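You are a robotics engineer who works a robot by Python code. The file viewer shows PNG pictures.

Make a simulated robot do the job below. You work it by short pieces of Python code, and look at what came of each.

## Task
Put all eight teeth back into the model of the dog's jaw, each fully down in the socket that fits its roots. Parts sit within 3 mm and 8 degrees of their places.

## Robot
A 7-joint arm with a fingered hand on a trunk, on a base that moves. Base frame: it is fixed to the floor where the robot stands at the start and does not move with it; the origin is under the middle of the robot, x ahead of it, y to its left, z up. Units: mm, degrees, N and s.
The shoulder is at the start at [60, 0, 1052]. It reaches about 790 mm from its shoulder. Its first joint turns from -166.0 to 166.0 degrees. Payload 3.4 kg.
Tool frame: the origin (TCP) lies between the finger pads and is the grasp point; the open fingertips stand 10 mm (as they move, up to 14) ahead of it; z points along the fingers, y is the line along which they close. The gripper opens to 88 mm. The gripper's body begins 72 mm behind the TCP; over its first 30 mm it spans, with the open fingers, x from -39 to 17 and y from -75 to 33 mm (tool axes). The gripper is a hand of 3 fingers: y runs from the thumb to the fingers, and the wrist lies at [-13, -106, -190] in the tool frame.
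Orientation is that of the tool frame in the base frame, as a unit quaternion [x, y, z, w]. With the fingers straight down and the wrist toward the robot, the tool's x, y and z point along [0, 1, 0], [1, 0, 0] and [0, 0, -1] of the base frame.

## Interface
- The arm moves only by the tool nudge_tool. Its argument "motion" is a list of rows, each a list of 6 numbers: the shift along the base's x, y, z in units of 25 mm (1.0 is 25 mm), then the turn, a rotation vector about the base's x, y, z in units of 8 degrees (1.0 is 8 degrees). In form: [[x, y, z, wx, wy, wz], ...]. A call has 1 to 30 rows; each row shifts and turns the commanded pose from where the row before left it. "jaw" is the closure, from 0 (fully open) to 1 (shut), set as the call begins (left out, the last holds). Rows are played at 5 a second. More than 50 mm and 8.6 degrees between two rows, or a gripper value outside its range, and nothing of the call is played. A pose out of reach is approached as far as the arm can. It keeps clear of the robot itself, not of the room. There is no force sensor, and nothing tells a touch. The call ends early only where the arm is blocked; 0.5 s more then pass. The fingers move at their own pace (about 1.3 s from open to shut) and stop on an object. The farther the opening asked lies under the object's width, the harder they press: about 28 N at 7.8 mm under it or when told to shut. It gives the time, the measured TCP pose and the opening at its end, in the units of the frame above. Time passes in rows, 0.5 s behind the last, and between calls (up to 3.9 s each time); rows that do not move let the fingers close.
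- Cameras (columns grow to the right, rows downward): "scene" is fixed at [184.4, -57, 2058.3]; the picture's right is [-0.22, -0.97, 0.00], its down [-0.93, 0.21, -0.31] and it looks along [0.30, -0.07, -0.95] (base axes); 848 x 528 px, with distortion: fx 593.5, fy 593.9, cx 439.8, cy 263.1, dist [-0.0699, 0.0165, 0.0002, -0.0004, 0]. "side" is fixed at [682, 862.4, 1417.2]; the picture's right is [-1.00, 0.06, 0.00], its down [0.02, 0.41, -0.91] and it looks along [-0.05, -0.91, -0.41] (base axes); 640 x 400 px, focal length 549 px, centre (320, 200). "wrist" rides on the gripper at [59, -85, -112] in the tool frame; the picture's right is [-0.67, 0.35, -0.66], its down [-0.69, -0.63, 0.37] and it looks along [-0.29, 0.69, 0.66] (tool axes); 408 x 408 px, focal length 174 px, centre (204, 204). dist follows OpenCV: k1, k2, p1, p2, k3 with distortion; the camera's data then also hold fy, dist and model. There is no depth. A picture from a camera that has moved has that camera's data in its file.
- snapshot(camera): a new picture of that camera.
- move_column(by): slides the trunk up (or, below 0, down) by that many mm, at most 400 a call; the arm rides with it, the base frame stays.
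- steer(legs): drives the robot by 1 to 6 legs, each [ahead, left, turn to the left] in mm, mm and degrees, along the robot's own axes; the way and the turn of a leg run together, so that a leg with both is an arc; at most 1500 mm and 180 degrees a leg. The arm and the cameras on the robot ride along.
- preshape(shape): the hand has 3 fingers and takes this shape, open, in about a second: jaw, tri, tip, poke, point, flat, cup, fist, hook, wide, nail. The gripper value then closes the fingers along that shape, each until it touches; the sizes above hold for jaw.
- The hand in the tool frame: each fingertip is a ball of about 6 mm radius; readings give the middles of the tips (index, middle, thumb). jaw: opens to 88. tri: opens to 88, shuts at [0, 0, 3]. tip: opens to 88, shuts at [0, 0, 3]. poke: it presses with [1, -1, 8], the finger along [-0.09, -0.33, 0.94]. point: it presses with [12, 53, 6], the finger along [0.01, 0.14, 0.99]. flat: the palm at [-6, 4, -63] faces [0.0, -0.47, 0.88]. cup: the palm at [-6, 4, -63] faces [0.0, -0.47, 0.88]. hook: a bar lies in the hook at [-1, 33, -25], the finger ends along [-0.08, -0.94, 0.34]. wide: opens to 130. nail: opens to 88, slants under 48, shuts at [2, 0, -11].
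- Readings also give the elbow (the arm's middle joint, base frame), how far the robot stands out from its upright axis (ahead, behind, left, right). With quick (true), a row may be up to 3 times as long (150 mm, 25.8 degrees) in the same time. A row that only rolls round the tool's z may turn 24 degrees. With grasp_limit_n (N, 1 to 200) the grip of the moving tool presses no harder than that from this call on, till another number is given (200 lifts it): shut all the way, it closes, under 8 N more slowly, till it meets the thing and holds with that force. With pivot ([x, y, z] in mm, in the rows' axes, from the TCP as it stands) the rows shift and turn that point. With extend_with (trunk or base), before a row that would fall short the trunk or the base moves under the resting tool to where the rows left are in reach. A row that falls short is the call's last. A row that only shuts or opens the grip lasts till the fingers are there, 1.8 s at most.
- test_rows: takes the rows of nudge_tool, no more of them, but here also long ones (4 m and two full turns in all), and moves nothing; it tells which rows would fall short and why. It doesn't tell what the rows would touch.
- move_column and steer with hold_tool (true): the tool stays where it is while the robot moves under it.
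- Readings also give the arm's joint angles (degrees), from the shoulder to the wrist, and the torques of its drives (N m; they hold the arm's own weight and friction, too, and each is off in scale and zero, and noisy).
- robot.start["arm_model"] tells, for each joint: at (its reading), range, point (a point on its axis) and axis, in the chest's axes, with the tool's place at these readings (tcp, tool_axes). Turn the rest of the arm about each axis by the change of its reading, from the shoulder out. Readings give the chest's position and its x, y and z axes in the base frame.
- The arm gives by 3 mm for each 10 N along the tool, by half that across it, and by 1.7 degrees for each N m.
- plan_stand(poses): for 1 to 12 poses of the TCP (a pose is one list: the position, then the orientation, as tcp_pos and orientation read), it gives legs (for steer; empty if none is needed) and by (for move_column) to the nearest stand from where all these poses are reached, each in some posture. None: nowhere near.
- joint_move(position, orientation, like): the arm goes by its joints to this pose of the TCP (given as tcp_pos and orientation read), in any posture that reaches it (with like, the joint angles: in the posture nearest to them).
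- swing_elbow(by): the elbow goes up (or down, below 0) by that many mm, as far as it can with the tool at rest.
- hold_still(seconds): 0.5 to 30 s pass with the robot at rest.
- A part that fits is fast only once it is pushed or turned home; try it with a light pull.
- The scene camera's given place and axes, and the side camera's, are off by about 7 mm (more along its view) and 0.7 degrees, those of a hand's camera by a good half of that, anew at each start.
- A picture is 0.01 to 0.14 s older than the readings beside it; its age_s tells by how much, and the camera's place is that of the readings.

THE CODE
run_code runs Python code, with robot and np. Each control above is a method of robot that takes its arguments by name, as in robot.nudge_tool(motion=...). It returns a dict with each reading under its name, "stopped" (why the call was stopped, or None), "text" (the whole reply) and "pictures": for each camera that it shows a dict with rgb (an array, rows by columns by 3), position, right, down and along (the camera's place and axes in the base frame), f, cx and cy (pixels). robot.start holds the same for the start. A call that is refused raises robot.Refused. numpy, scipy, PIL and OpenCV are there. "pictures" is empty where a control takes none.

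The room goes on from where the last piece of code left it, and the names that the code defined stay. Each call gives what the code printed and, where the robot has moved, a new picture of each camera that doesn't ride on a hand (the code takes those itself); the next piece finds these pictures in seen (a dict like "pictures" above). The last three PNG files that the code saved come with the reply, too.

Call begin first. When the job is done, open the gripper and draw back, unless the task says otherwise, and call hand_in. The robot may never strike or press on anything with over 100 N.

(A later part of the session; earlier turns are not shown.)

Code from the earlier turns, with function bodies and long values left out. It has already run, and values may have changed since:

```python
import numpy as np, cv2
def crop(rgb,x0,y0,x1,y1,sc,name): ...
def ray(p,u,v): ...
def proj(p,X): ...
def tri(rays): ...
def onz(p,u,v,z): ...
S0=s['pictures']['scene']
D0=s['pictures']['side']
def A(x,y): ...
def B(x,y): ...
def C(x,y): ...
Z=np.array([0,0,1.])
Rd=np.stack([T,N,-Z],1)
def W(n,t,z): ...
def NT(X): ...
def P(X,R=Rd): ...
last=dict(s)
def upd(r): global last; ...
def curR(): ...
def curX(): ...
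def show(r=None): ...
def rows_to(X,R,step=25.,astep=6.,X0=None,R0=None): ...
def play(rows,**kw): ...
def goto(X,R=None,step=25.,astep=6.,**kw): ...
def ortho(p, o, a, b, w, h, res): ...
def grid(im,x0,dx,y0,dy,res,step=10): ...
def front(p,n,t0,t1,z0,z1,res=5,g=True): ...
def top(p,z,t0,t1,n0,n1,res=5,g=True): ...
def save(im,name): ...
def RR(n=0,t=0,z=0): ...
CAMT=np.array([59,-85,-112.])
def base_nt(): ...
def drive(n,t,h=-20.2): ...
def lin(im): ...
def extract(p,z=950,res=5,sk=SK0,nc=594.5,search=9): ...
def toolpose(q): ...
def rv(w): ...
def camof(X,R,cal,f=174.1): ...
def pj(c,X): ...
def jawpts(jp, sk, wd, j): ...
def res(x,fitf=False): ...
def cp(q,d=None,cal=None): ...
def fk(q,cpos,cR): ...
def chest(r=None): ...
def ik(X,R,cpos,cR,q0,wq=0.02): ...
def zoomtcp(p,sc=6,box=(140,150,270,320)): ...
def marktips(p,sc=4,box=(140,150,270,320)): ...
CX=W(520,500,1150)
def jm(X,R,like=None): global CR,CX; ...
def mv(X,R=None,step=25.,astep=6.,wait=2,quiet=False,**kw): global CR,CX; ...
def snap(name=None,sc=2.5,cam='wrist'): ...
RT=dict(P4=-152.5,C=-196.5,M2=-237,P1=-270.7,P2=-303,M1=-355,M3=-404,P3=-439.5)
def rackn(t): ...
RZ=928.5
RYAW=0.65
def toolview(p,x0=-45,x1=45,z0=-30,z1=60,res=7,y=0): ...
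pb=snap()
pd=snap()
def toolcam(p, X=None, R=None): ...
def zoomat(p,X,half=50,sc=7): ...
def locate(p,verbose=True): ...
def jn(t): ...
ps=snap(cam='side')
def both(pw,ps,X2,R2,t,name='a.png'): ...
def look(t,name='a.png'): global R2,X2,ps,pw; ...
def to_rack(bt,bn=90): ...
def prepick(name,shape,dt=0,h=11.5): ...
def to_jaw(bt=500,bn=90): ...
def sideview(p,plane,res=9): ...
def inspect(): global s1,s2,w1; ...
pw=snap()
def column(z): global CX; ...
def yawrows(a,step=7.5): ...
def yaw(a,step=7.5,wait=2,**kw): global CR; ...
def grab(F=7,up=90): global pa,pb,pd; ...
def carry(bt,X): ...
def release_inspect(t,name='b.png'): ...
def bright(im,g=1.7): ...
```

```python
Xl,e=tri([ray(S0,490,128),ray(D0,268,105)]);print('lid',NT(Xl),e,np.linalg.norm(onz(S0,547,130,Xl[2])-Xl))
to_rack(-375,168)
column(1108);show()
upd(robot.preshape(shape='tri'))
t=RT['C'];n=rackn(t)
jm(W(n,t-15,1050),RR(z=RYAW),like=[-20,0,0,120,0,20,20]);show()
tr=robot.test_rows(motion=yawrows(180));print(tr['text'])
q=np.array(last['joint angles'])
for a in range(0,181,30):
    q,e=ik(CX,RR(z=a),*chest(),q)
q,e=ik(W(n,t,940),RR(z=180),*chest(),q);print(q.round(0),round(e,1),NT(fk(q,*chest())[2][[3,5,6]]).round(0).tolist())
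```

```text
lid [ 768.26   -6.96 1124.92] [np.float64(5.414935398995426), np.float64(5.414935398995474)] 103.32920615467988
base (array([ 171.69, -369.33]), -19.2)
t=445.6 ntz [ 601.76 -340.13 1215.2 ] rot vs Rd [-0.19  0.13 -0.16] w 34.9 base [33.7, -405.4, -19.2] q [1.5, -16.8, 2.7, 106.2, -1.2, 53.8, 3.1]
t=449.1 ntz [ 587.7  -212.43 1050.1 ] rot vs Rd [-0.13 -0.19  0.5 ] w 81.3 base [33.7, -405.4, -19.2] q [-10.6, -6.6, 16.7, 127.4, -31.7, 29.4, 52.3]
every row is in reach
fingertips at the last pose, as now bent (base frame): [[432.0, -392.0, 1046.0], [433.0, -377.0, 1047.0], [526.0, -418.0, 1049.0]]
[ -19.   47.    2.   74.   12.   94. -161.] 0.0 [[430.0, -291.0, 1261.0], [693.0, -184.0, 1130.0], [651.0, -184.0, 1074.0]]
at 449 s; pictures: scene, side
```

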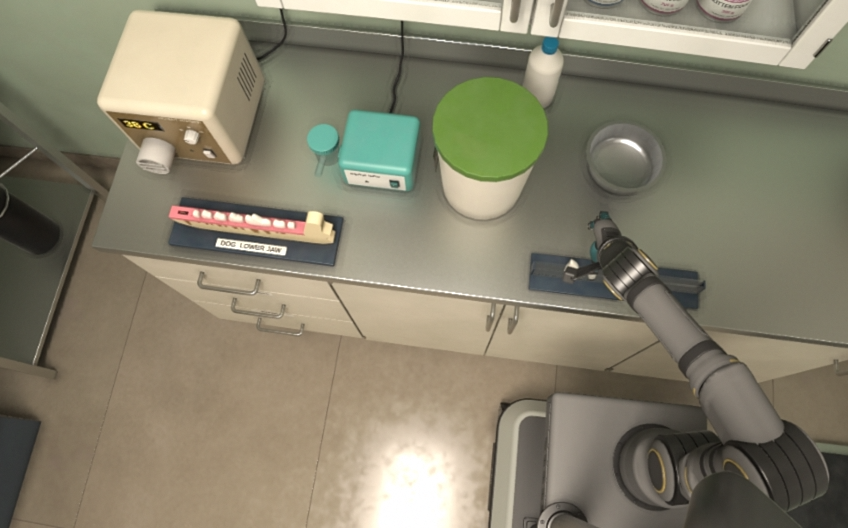

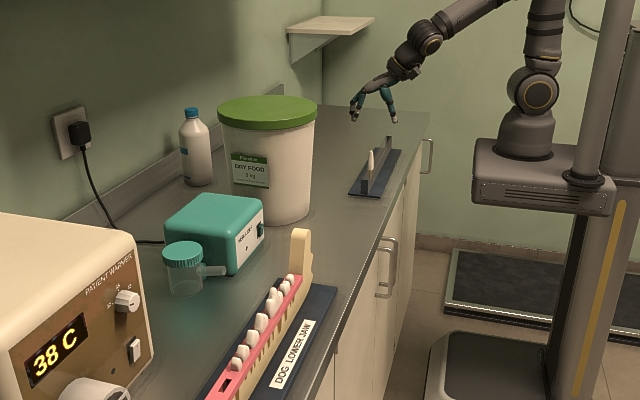

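```python
yaw(180,jaw=0.6)
n=rackn(t)-0.5
mv(W(n,t-0.3,1005),wait=1,quiet=True)
mv(W(n,t-0.3,RZ+12),step=8,wait=3);pa=snap()
save(np.hstack([toolview(pa,-45,45,-45,60,6),marktips(pa,5)[:630]]),'a.png')
```

```text
yaw err [ 0.77 -0.59  0.1 ] [ 0.    0.   -0.08] [ -26   38  -12   69   18  110 -165] 34.1 1108.3
cmd [ 586.2 -196.8  940.5] err [ 0.04 -0.08  0.7 ] [ 0.    0.   -0.08] w 34.1 q [ -26   47   -9   74   18   95 -166] cz 1108.3
at 460 s; pictures: scene, side, a.png
```

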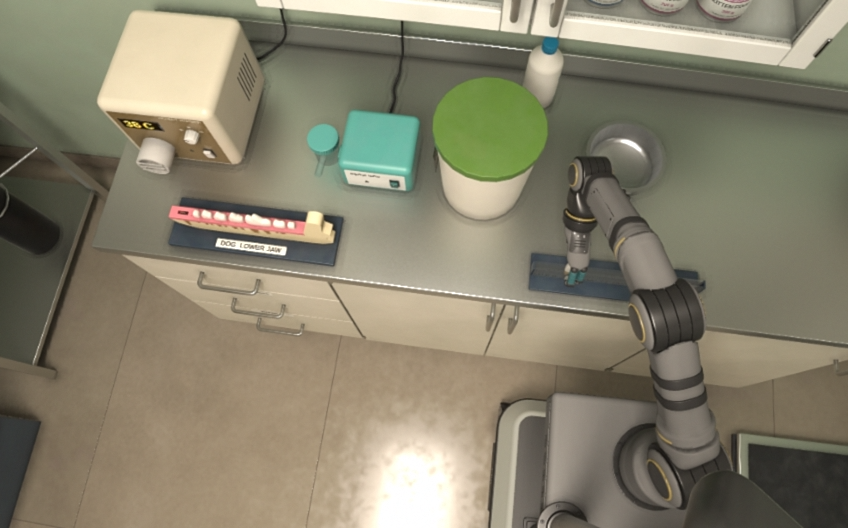

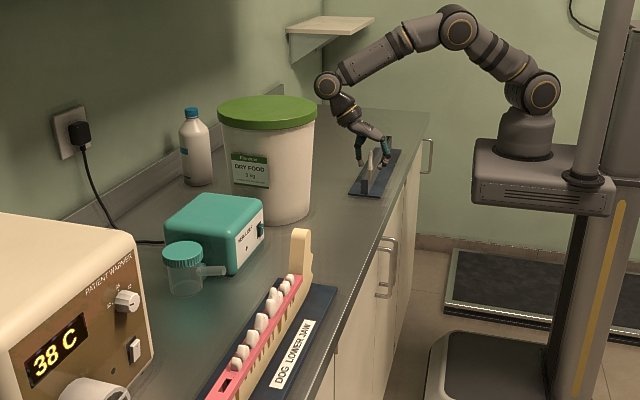

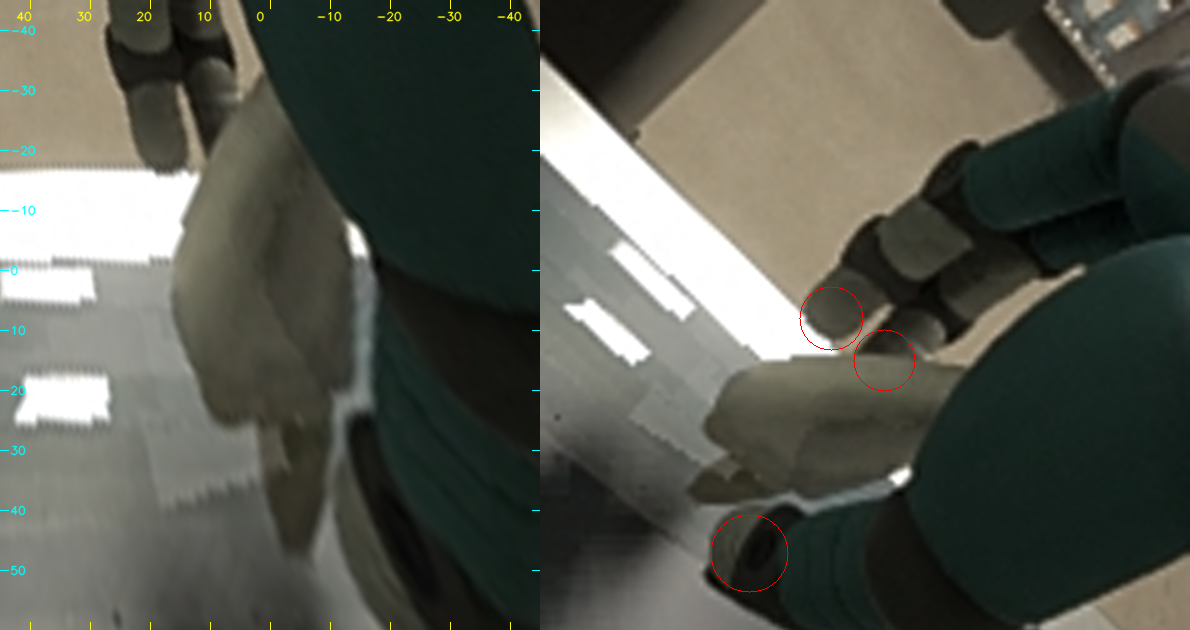

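```python
mv(CX+W(-1.5,0,0),wait=1)
grab(9,110)
yaw(-180,step=8.2,wait=0);pe=snap();print(last['clock'],last['fingertips'])
save(np.hstack([toolview(q,-27,27) for q in (pa,pb,pd,pe)]),'a.png')
carry(560,W(598.3,601,1065));print(last['clock'])
mv(W(598.3,601,1004),step=12,wait=3);look(600,'b.png')
```

```text
cmd [ 584.7 -196.8  940.5] err [-0.25 -1.28 -0.4 ] [ 0.    0.   -0.15] w 34.1 q [ -26   47   -9   74   18   95 -166] cz 1108.3
cmd [ 584.7 -196.8  940.5] err [1.75 0.53 0.2 ] [ 0.    0.   -0.15] w 5.5 q [ -26   47   -9   74   18   95 -166] cz 1108.3
[[8.7, 8.2, 4.3], [-7.5, 8.5, 2.3], [-0.1, -11.5, 2.9]] 5.5 463.7
[[8.7, 8.2, 4.3], [-7.5, 8.5, 2.3], [-0.1, -11.5, 2.9]] 5.4 466.8
yaw err [-0.6  -0.34  1.  ] [-0.04 -0.25  0.01] [-15  -6  15 126 -35  31  57] 6.2 1108.8
471.9 [[8.7, 8.2, 4.3], [-7.5, 8.5, 2.3], [-0.1, -12.0, 1.8]]
base (array([ 94.18, 581.27]), -19.8)
483.0
cmd [ 598.3  601.  1004. ] err [0.33 1.35 0.2 ] [ 0.    0.   -0.05] w 6.1 q [-11   0 -10 107  -1  36   2] cz 994.0
no sockets
tips [[7.5, 5.5, 3.1], [-6.8, 8.8, 2.7], [0.2, -12.4, 2.5]] tq [-0.49, -6.63, 0.32, -5.35, 0.0, -0.45, 0.05]
at 485 s; pictures: scene, side, a.png, b.png
```

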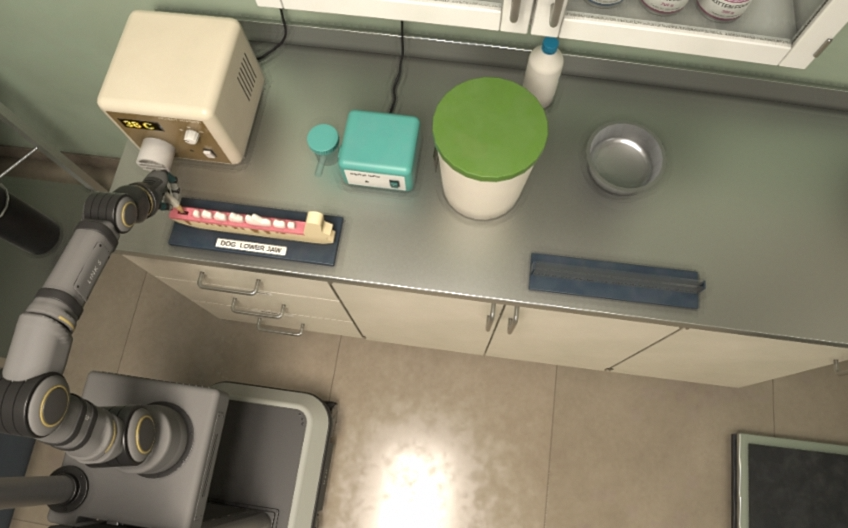

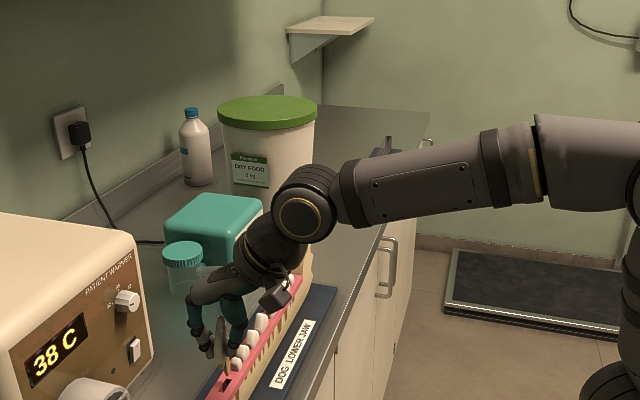

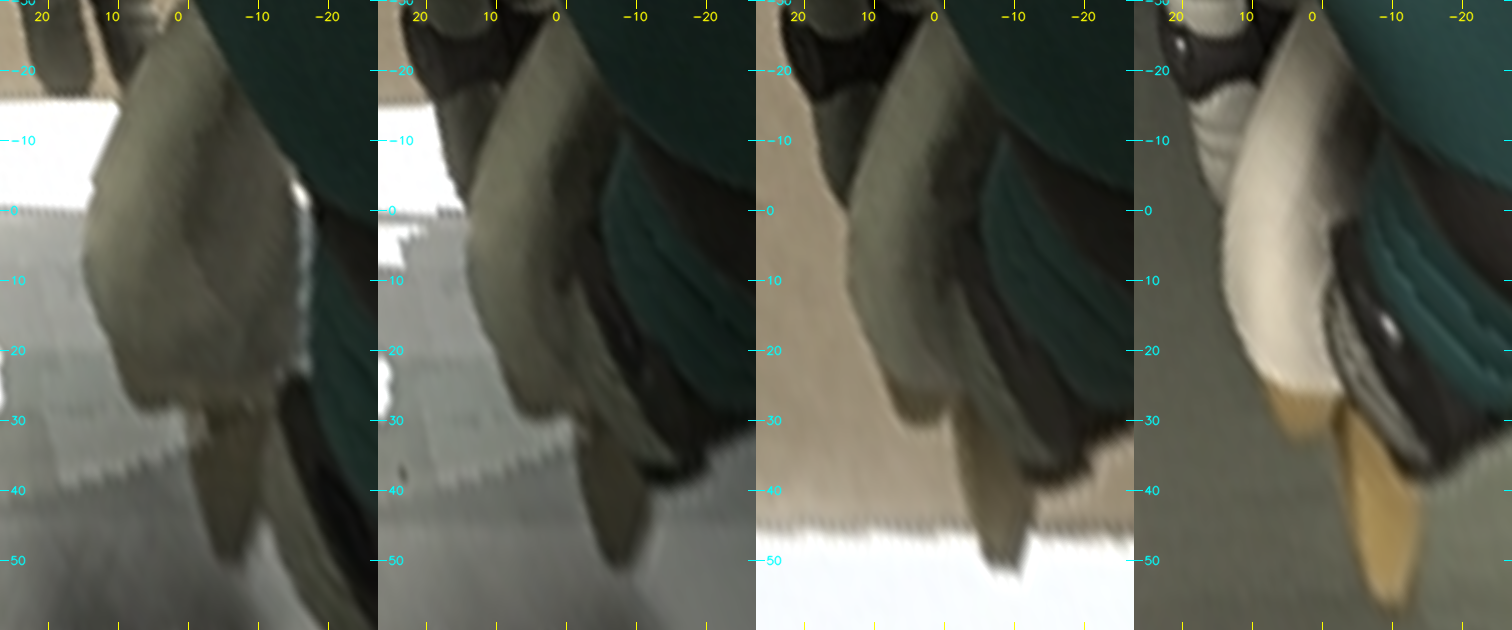

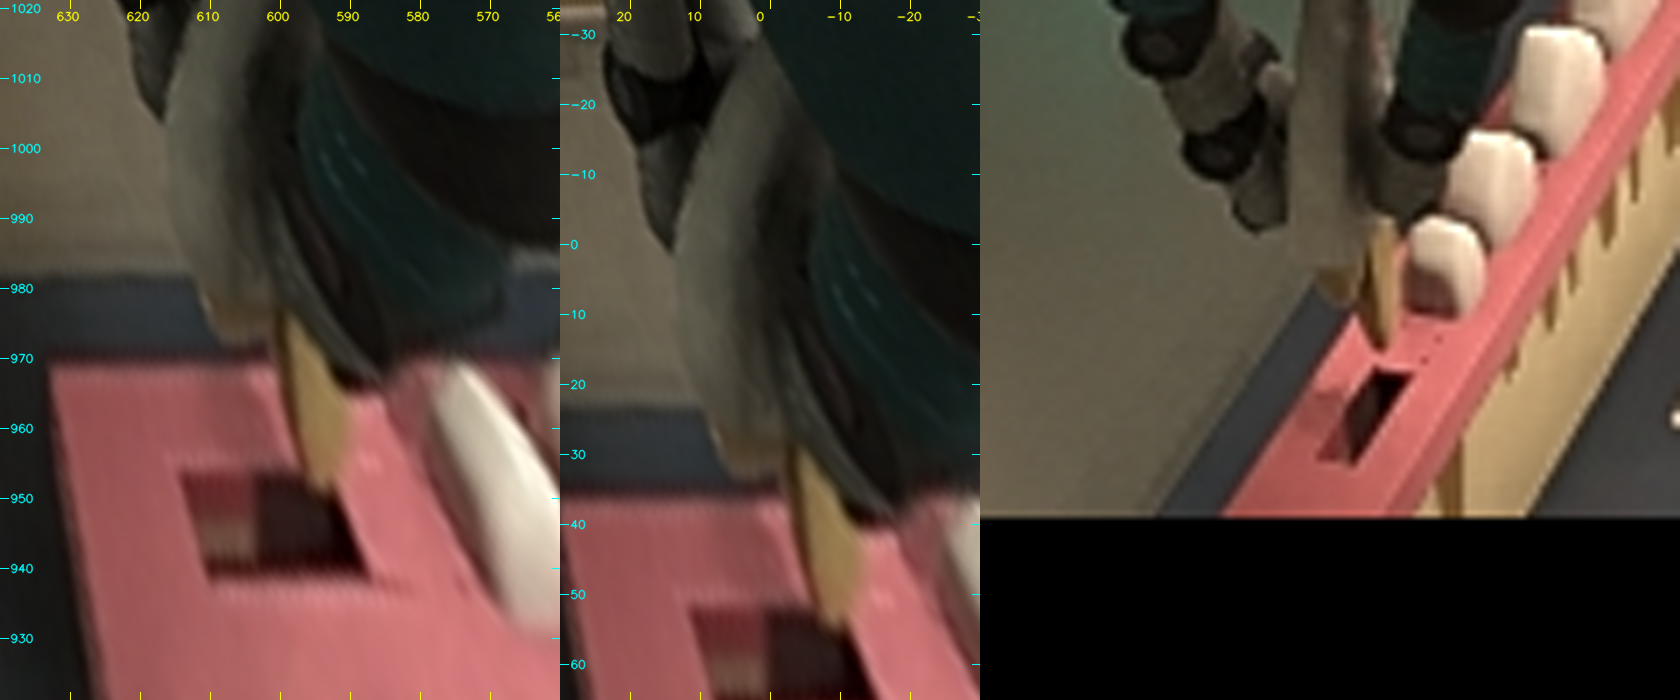

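```python
mv(W(600.0,600.0,996),RR(2,0,-3.7),step=3,wait=2);look(600,'b.png')
save(np.hstack([bright(toolview(pw,-22,22,-10,60,11),1.8),bright(zoomat(ps,W(598,600,975),35,11))]),'a.png')
```

```text
cmd [600. 600. 996.] err [-1.03  0.56  1.2 ] [0.04 0.18 0.23] w 5.7 q [-11   1 -10 108  -2  34   6] cz 994.0
no sockets
tips [[8.2, 6.7, 4.3], [-6.8, 8.8, 2.7], [0.2, -12.4, 2.5]] tq [-0.2, -7.09, 0.26, -5.04, 0.0, -0.57, 0.04]
at 486 s; pictures: scene, side, b.png, a.png
```

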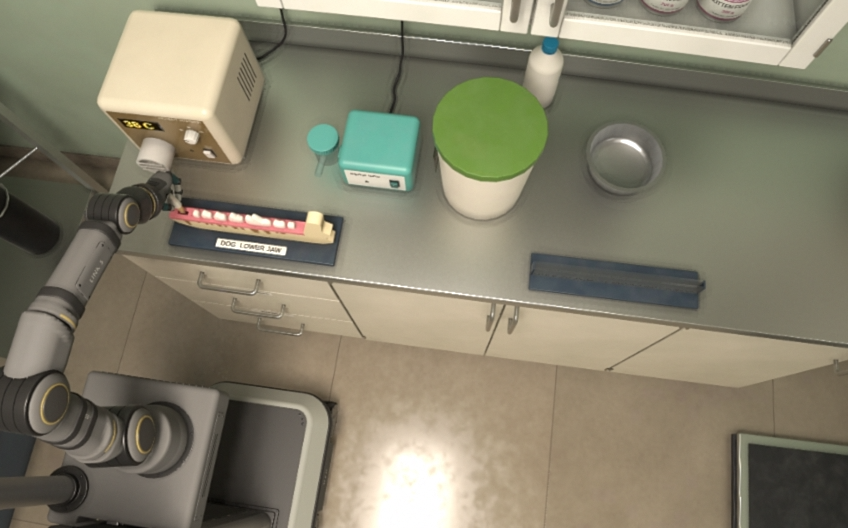

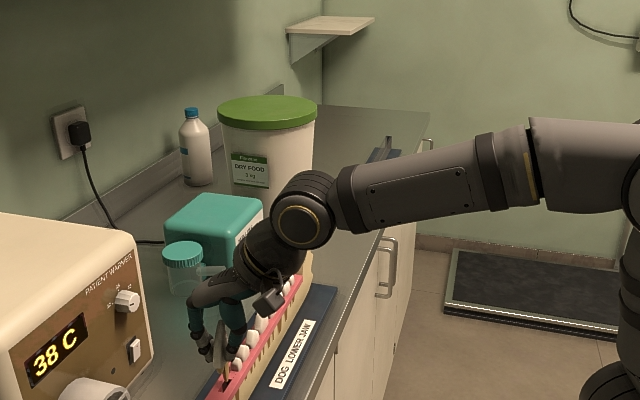

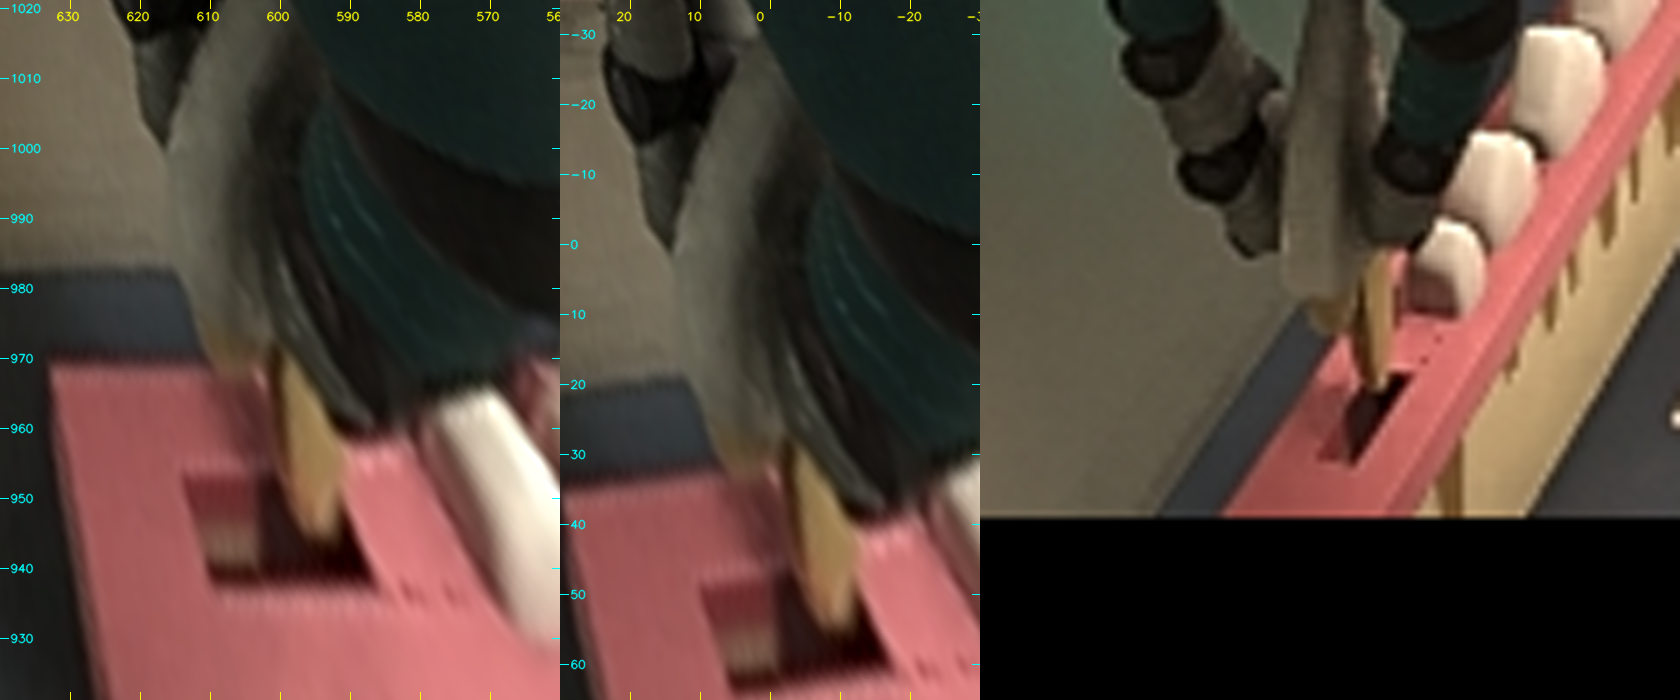

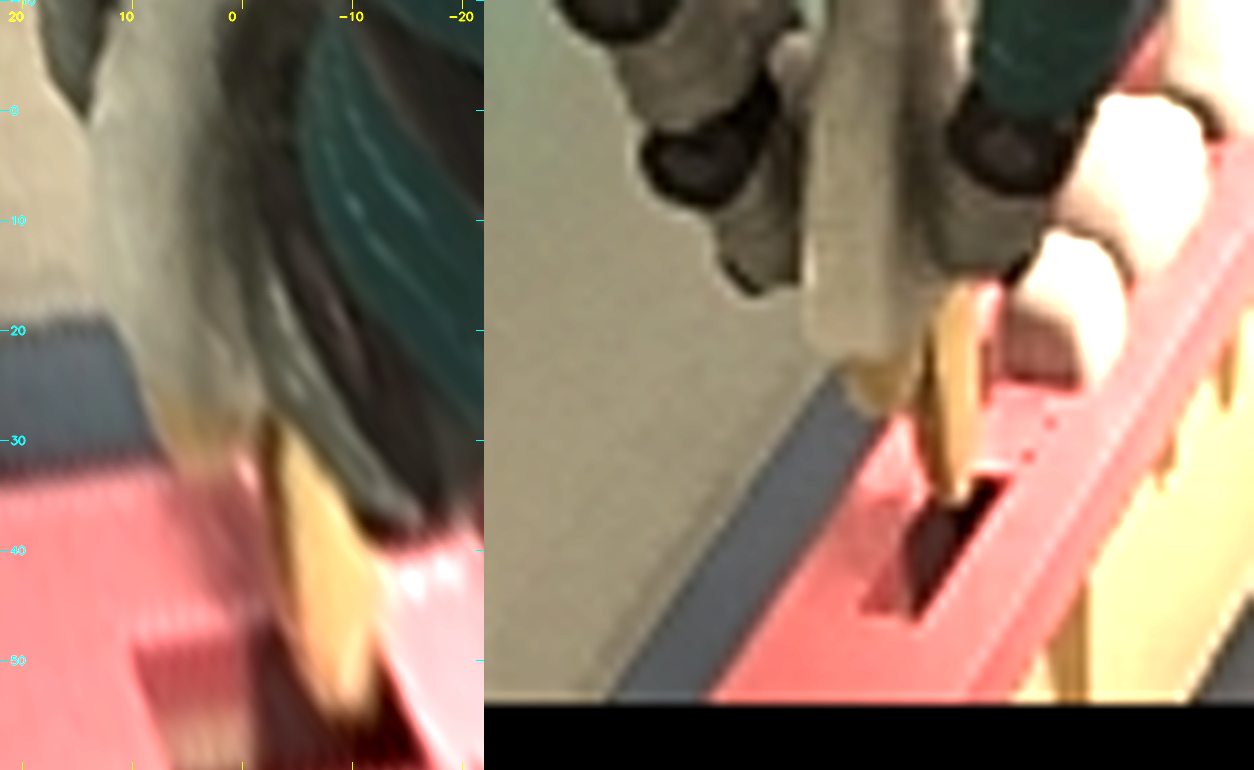

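```python
mv(W(600.0,600.7,976),step=2.5,wait=2);look(600,'b.png')
save(np.hstack([bright(toolview(pw,-22,22,-10,60,11),1.8),bright(zoomat(ps,W(598,600,975),35,11))]),'a.png')
```

```text
cmd [600.  600.7 976. ] err [-0.09  0.21 -1.  ] [0.04 0.18 0.23] w 5.2 q [-11   2 -10 111  -2  31   6] cz 994.0
no sockets
tips [[8.2, 6.7, 4.3], [-6.8, 8.8, 2.7], [0.9, -12.5, 3.0]] tq [-0.35, -6.99, 0.24, -5.05, 0.0, -0.47, 0.01]
at 488 s; pictures: scene, side, b.png, a.png
```

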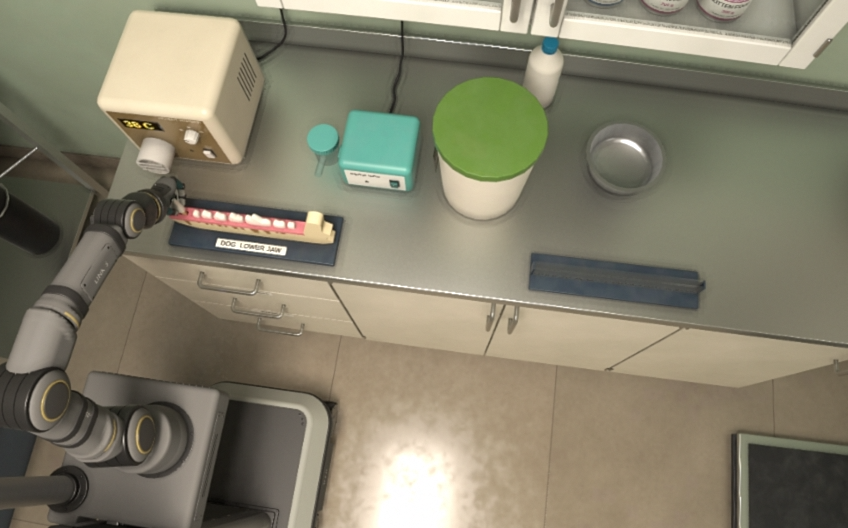

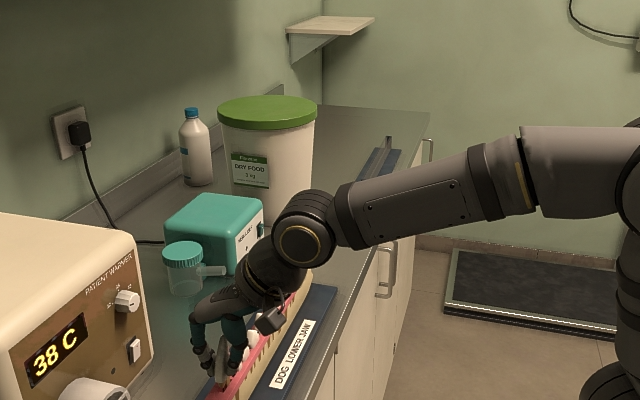

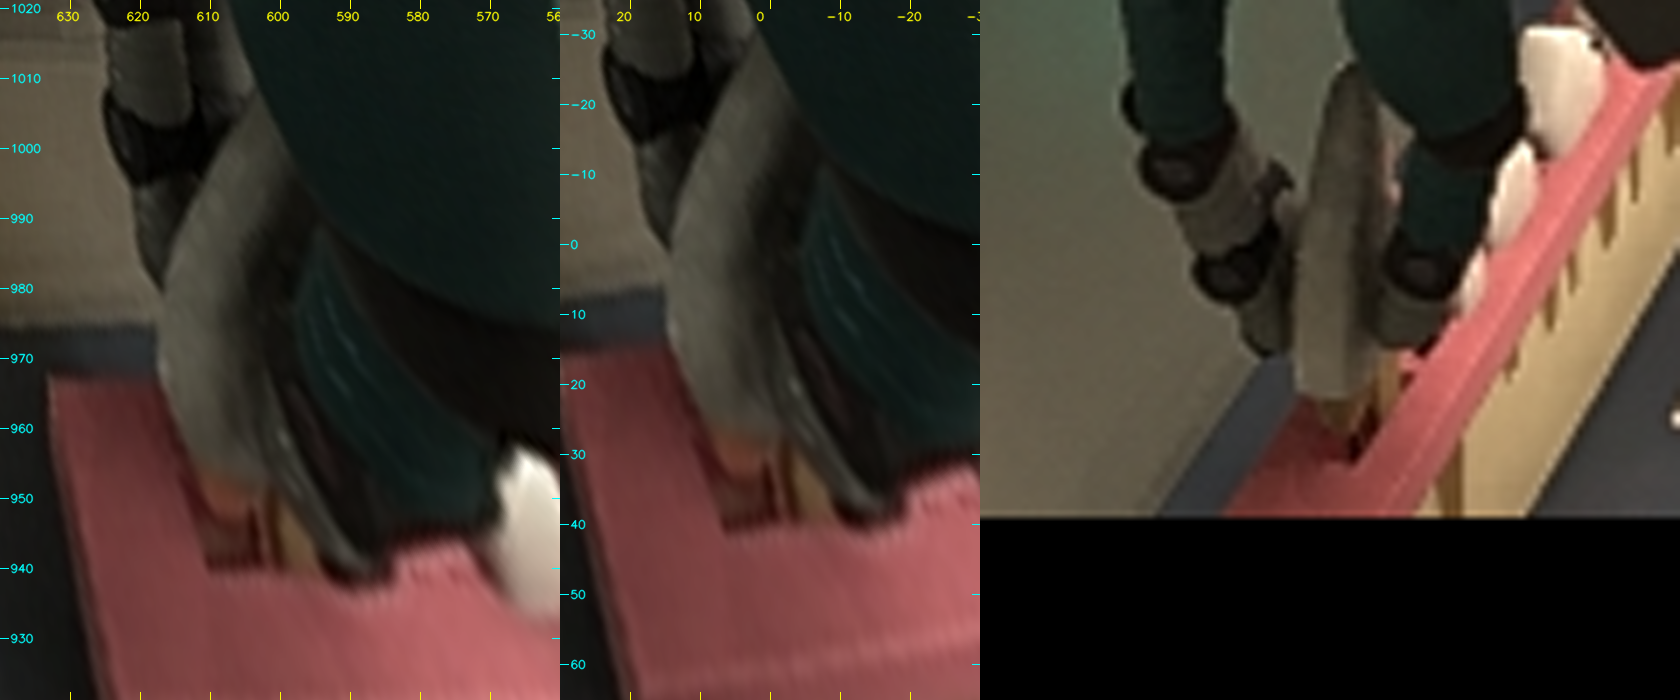

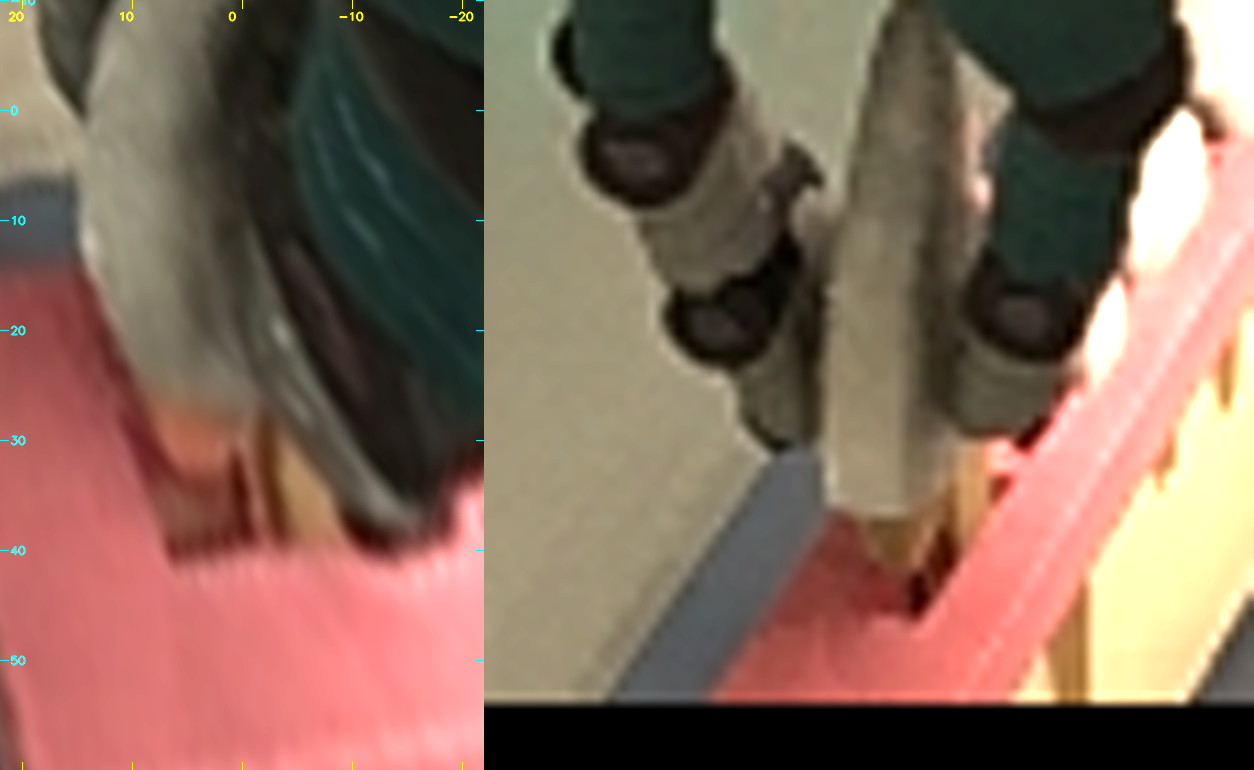

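```python
mv(W(599.4,600.5,967),RR(1.5,0,-2),step=2,wait=2);look(600,'a.png')
mv(W(599.4,600.5,959),RR(1,0,-1.5),step=2,wait=2);look(600,'b.png')
```

```text
cmd [599.4 600.5 967. ] err [-1.1  -0.72  0.4 ] [-0.01 -0.04 -0.07] w 5.2 q [-11   2 -10 112   0  29   4] cz 994.0
no sockets
tips [[8.2, 6.7, 4.3], [-6.8, 8.8, 2.7], [0.9, -12.5, 3.0]] tq [0.04, -6.2, -0.01, -5.1, 0.06, -0.24, -0.01]
cmd [599.4 600.5 959. ] err [-0.09  0.29 -0.1 ] [-0.15 -0.16 -0.32] w 5.0 q [-11   3 -10 113  -1  27   4] cz 994.0
no sockets
tips [[8.2, 6.7, 4.3], [-6.8, 8.8, 2.7], [0.9, -12.5, 3.0]] tq [-1.12, -6.91, 1.06, -4.54, 0.13, -0.48, 0.11]
at 491 s; pictures: scene, side, a.png, b.png
```

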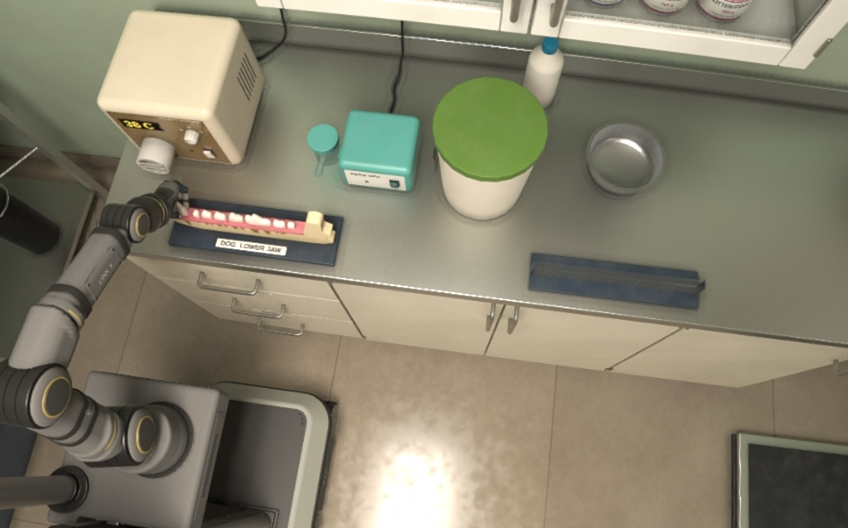

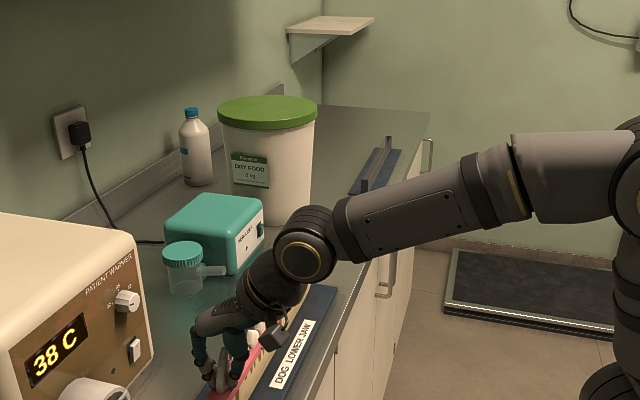

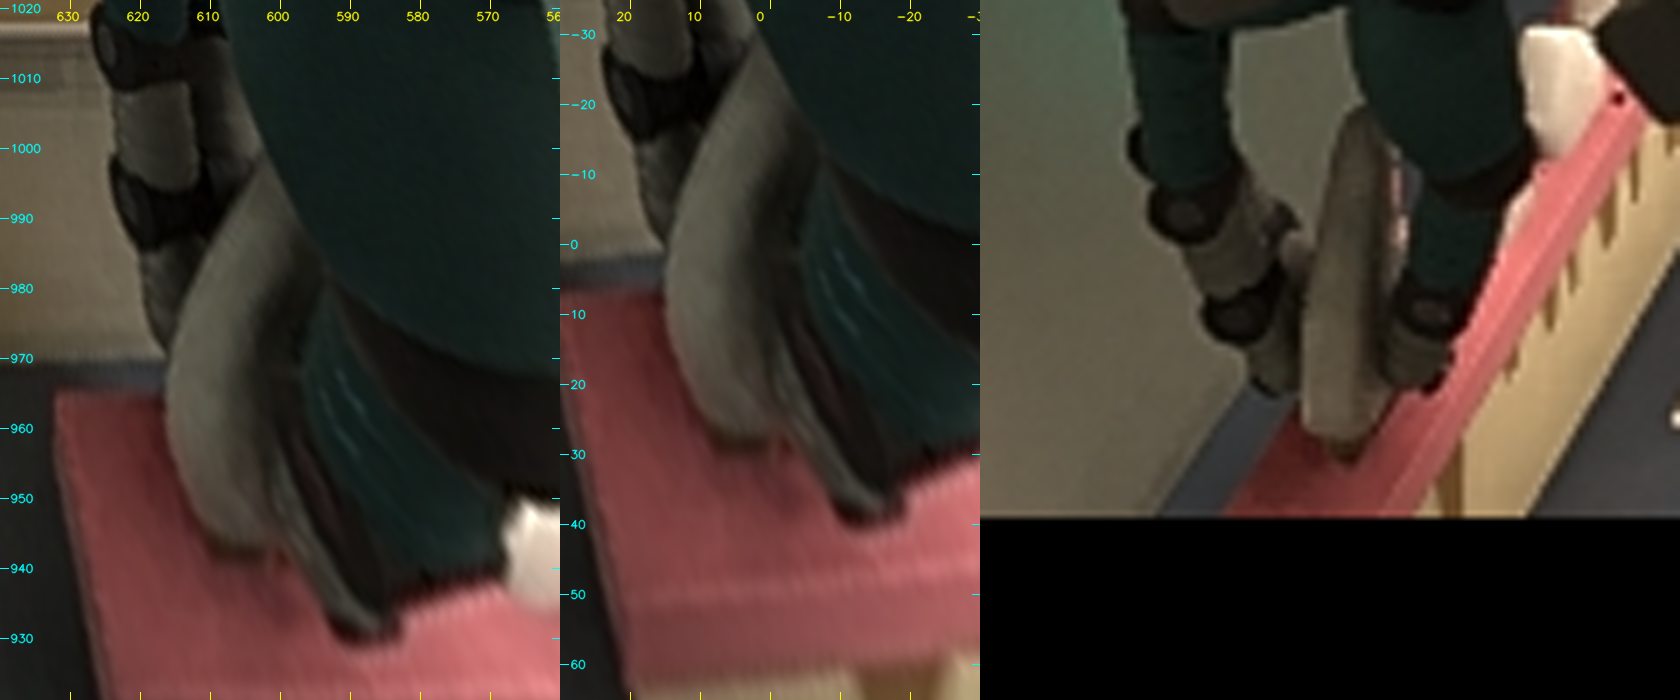

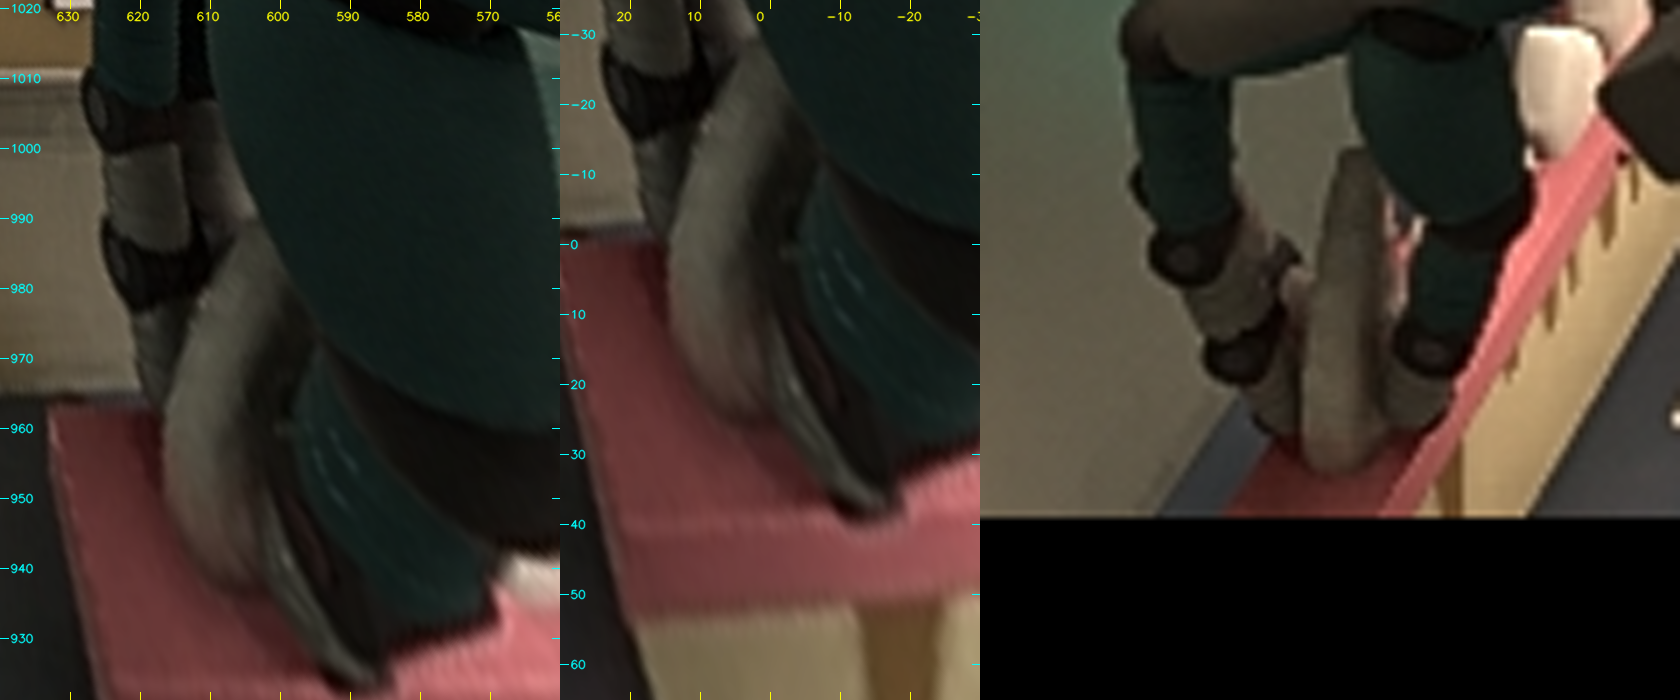

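```python
mv(W(599.4,600.3,957),step=1,wait=2);print(last['joint torques'])
mv(CX,jaw=0.6,wait=4,quiet=True)
mv(W(599.4,600.3,1030),step=8,wait=1,quiet=True)
mv(W(540,580,1080),Rd,quiet=True,jaw=0.9)
drive(60,500)
jm(W(540,560,1080),Rd)
upd(robot.move_column(by=-80));CX=CX-80*Z
mv(W(540,560,1060),quiet=True)
RL=RR(-55,0,50)
for X in [(545,560,1040),(545,560,985),(545,400,985)]:
    print(NT(W(*X)+RL@CAMT),NT(W(*X)+RL@np.array([-13,-106,-190.])),ik(W(*X),RL,*chest(),last['joint angles']))
```

```text
cmd [599.4 600.3 957. ] err [-0.71  1.01  1.5 ] [-0.05 -0.23 -0.32] w 5.0 q [-11   3 -10 113  -1  27   4] cz 994.0
[-1.38, -5.6, 1.32, -4.2, 0.29, -0.28, 0.06]
base (array([ 56.88, 496.16]), -20.0)
[ 394.16  575.61 1055.91] [ 363.35  574.05 1159.63] (array([-19.07, -19.76,  -1.94, 118.11, -35.68,  23.62, -27.44]), np.float64(0.011868096474960474))
[ 394.16  575.61 1000.91] [ 363.35  574.05 1104.63] (array([ -8.81, -18.27,   6.6 , 126.94, -48.12,  13.93, -12.09]), np.float64(0.020702545801978063))
[ 394.16  415.61 1000.91] [ 363.35  414.05 1104.63] (array([-45.94, -31.97, -50.83, 126.29, -38.17,  14.21, -52.65]), np.float64(0.027573821774595827))
at 504 s; pictures: scene, side
```

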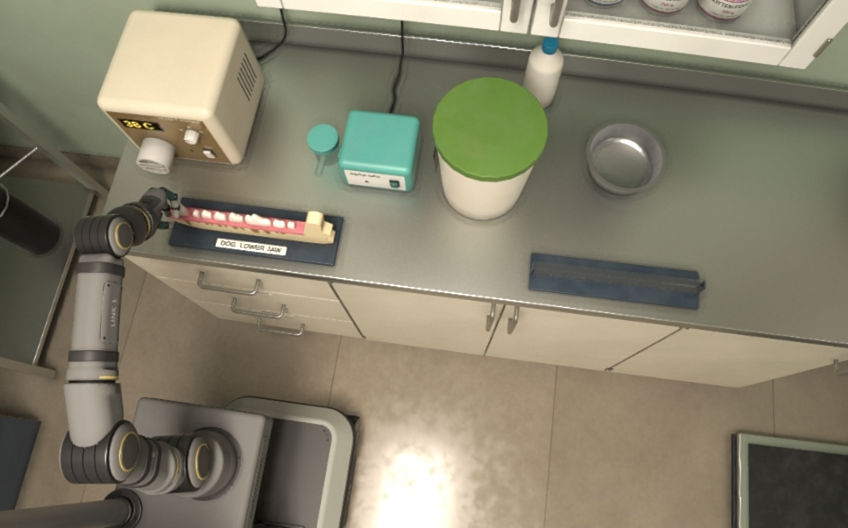

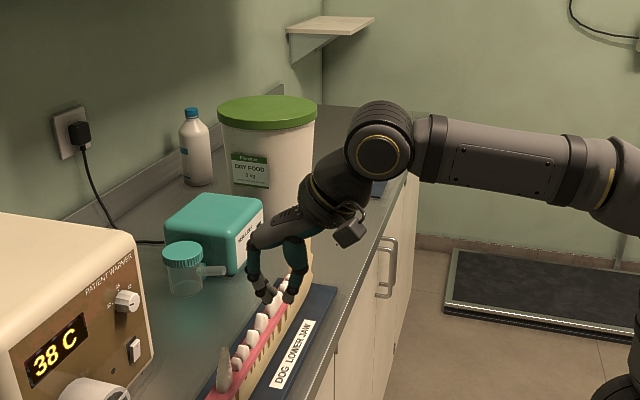

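```python
mv(W(545,560,1040),RL,quiet=True)
fin=[]
for tt in (560,480,400):
    mv(W(550,tt,990),wait=3);fin.append(cp(snap()))
save(np.vstack([front(c,591.3,340,635,925,1010,5.5) for c in fin]),'a.png')
```

```text
cmd [550. 560. 990.] err [ 0.22  1.32 -0.9 ] [-0.07  0.09  0.07] w 7.9 q [ -8 -17   7 125 -44  14 -16] cz 913.6
cmd [550. 480. 990.] err [ 1.21 -0.15  0.  ] [-0.07  0.09  0.07] w 7.9 q [-26 -21 -23 127 -31  12 -43] cz 913.6
cmd [550. 400. 990.] err [-0.6  -2.12  0.1 ] [-0.07  0.09  0.07] w 7.9 q [-44 -29 -50 124 -27  14 -62] cz 913.6
at 512 s; pictures: scene, side, a.png
```

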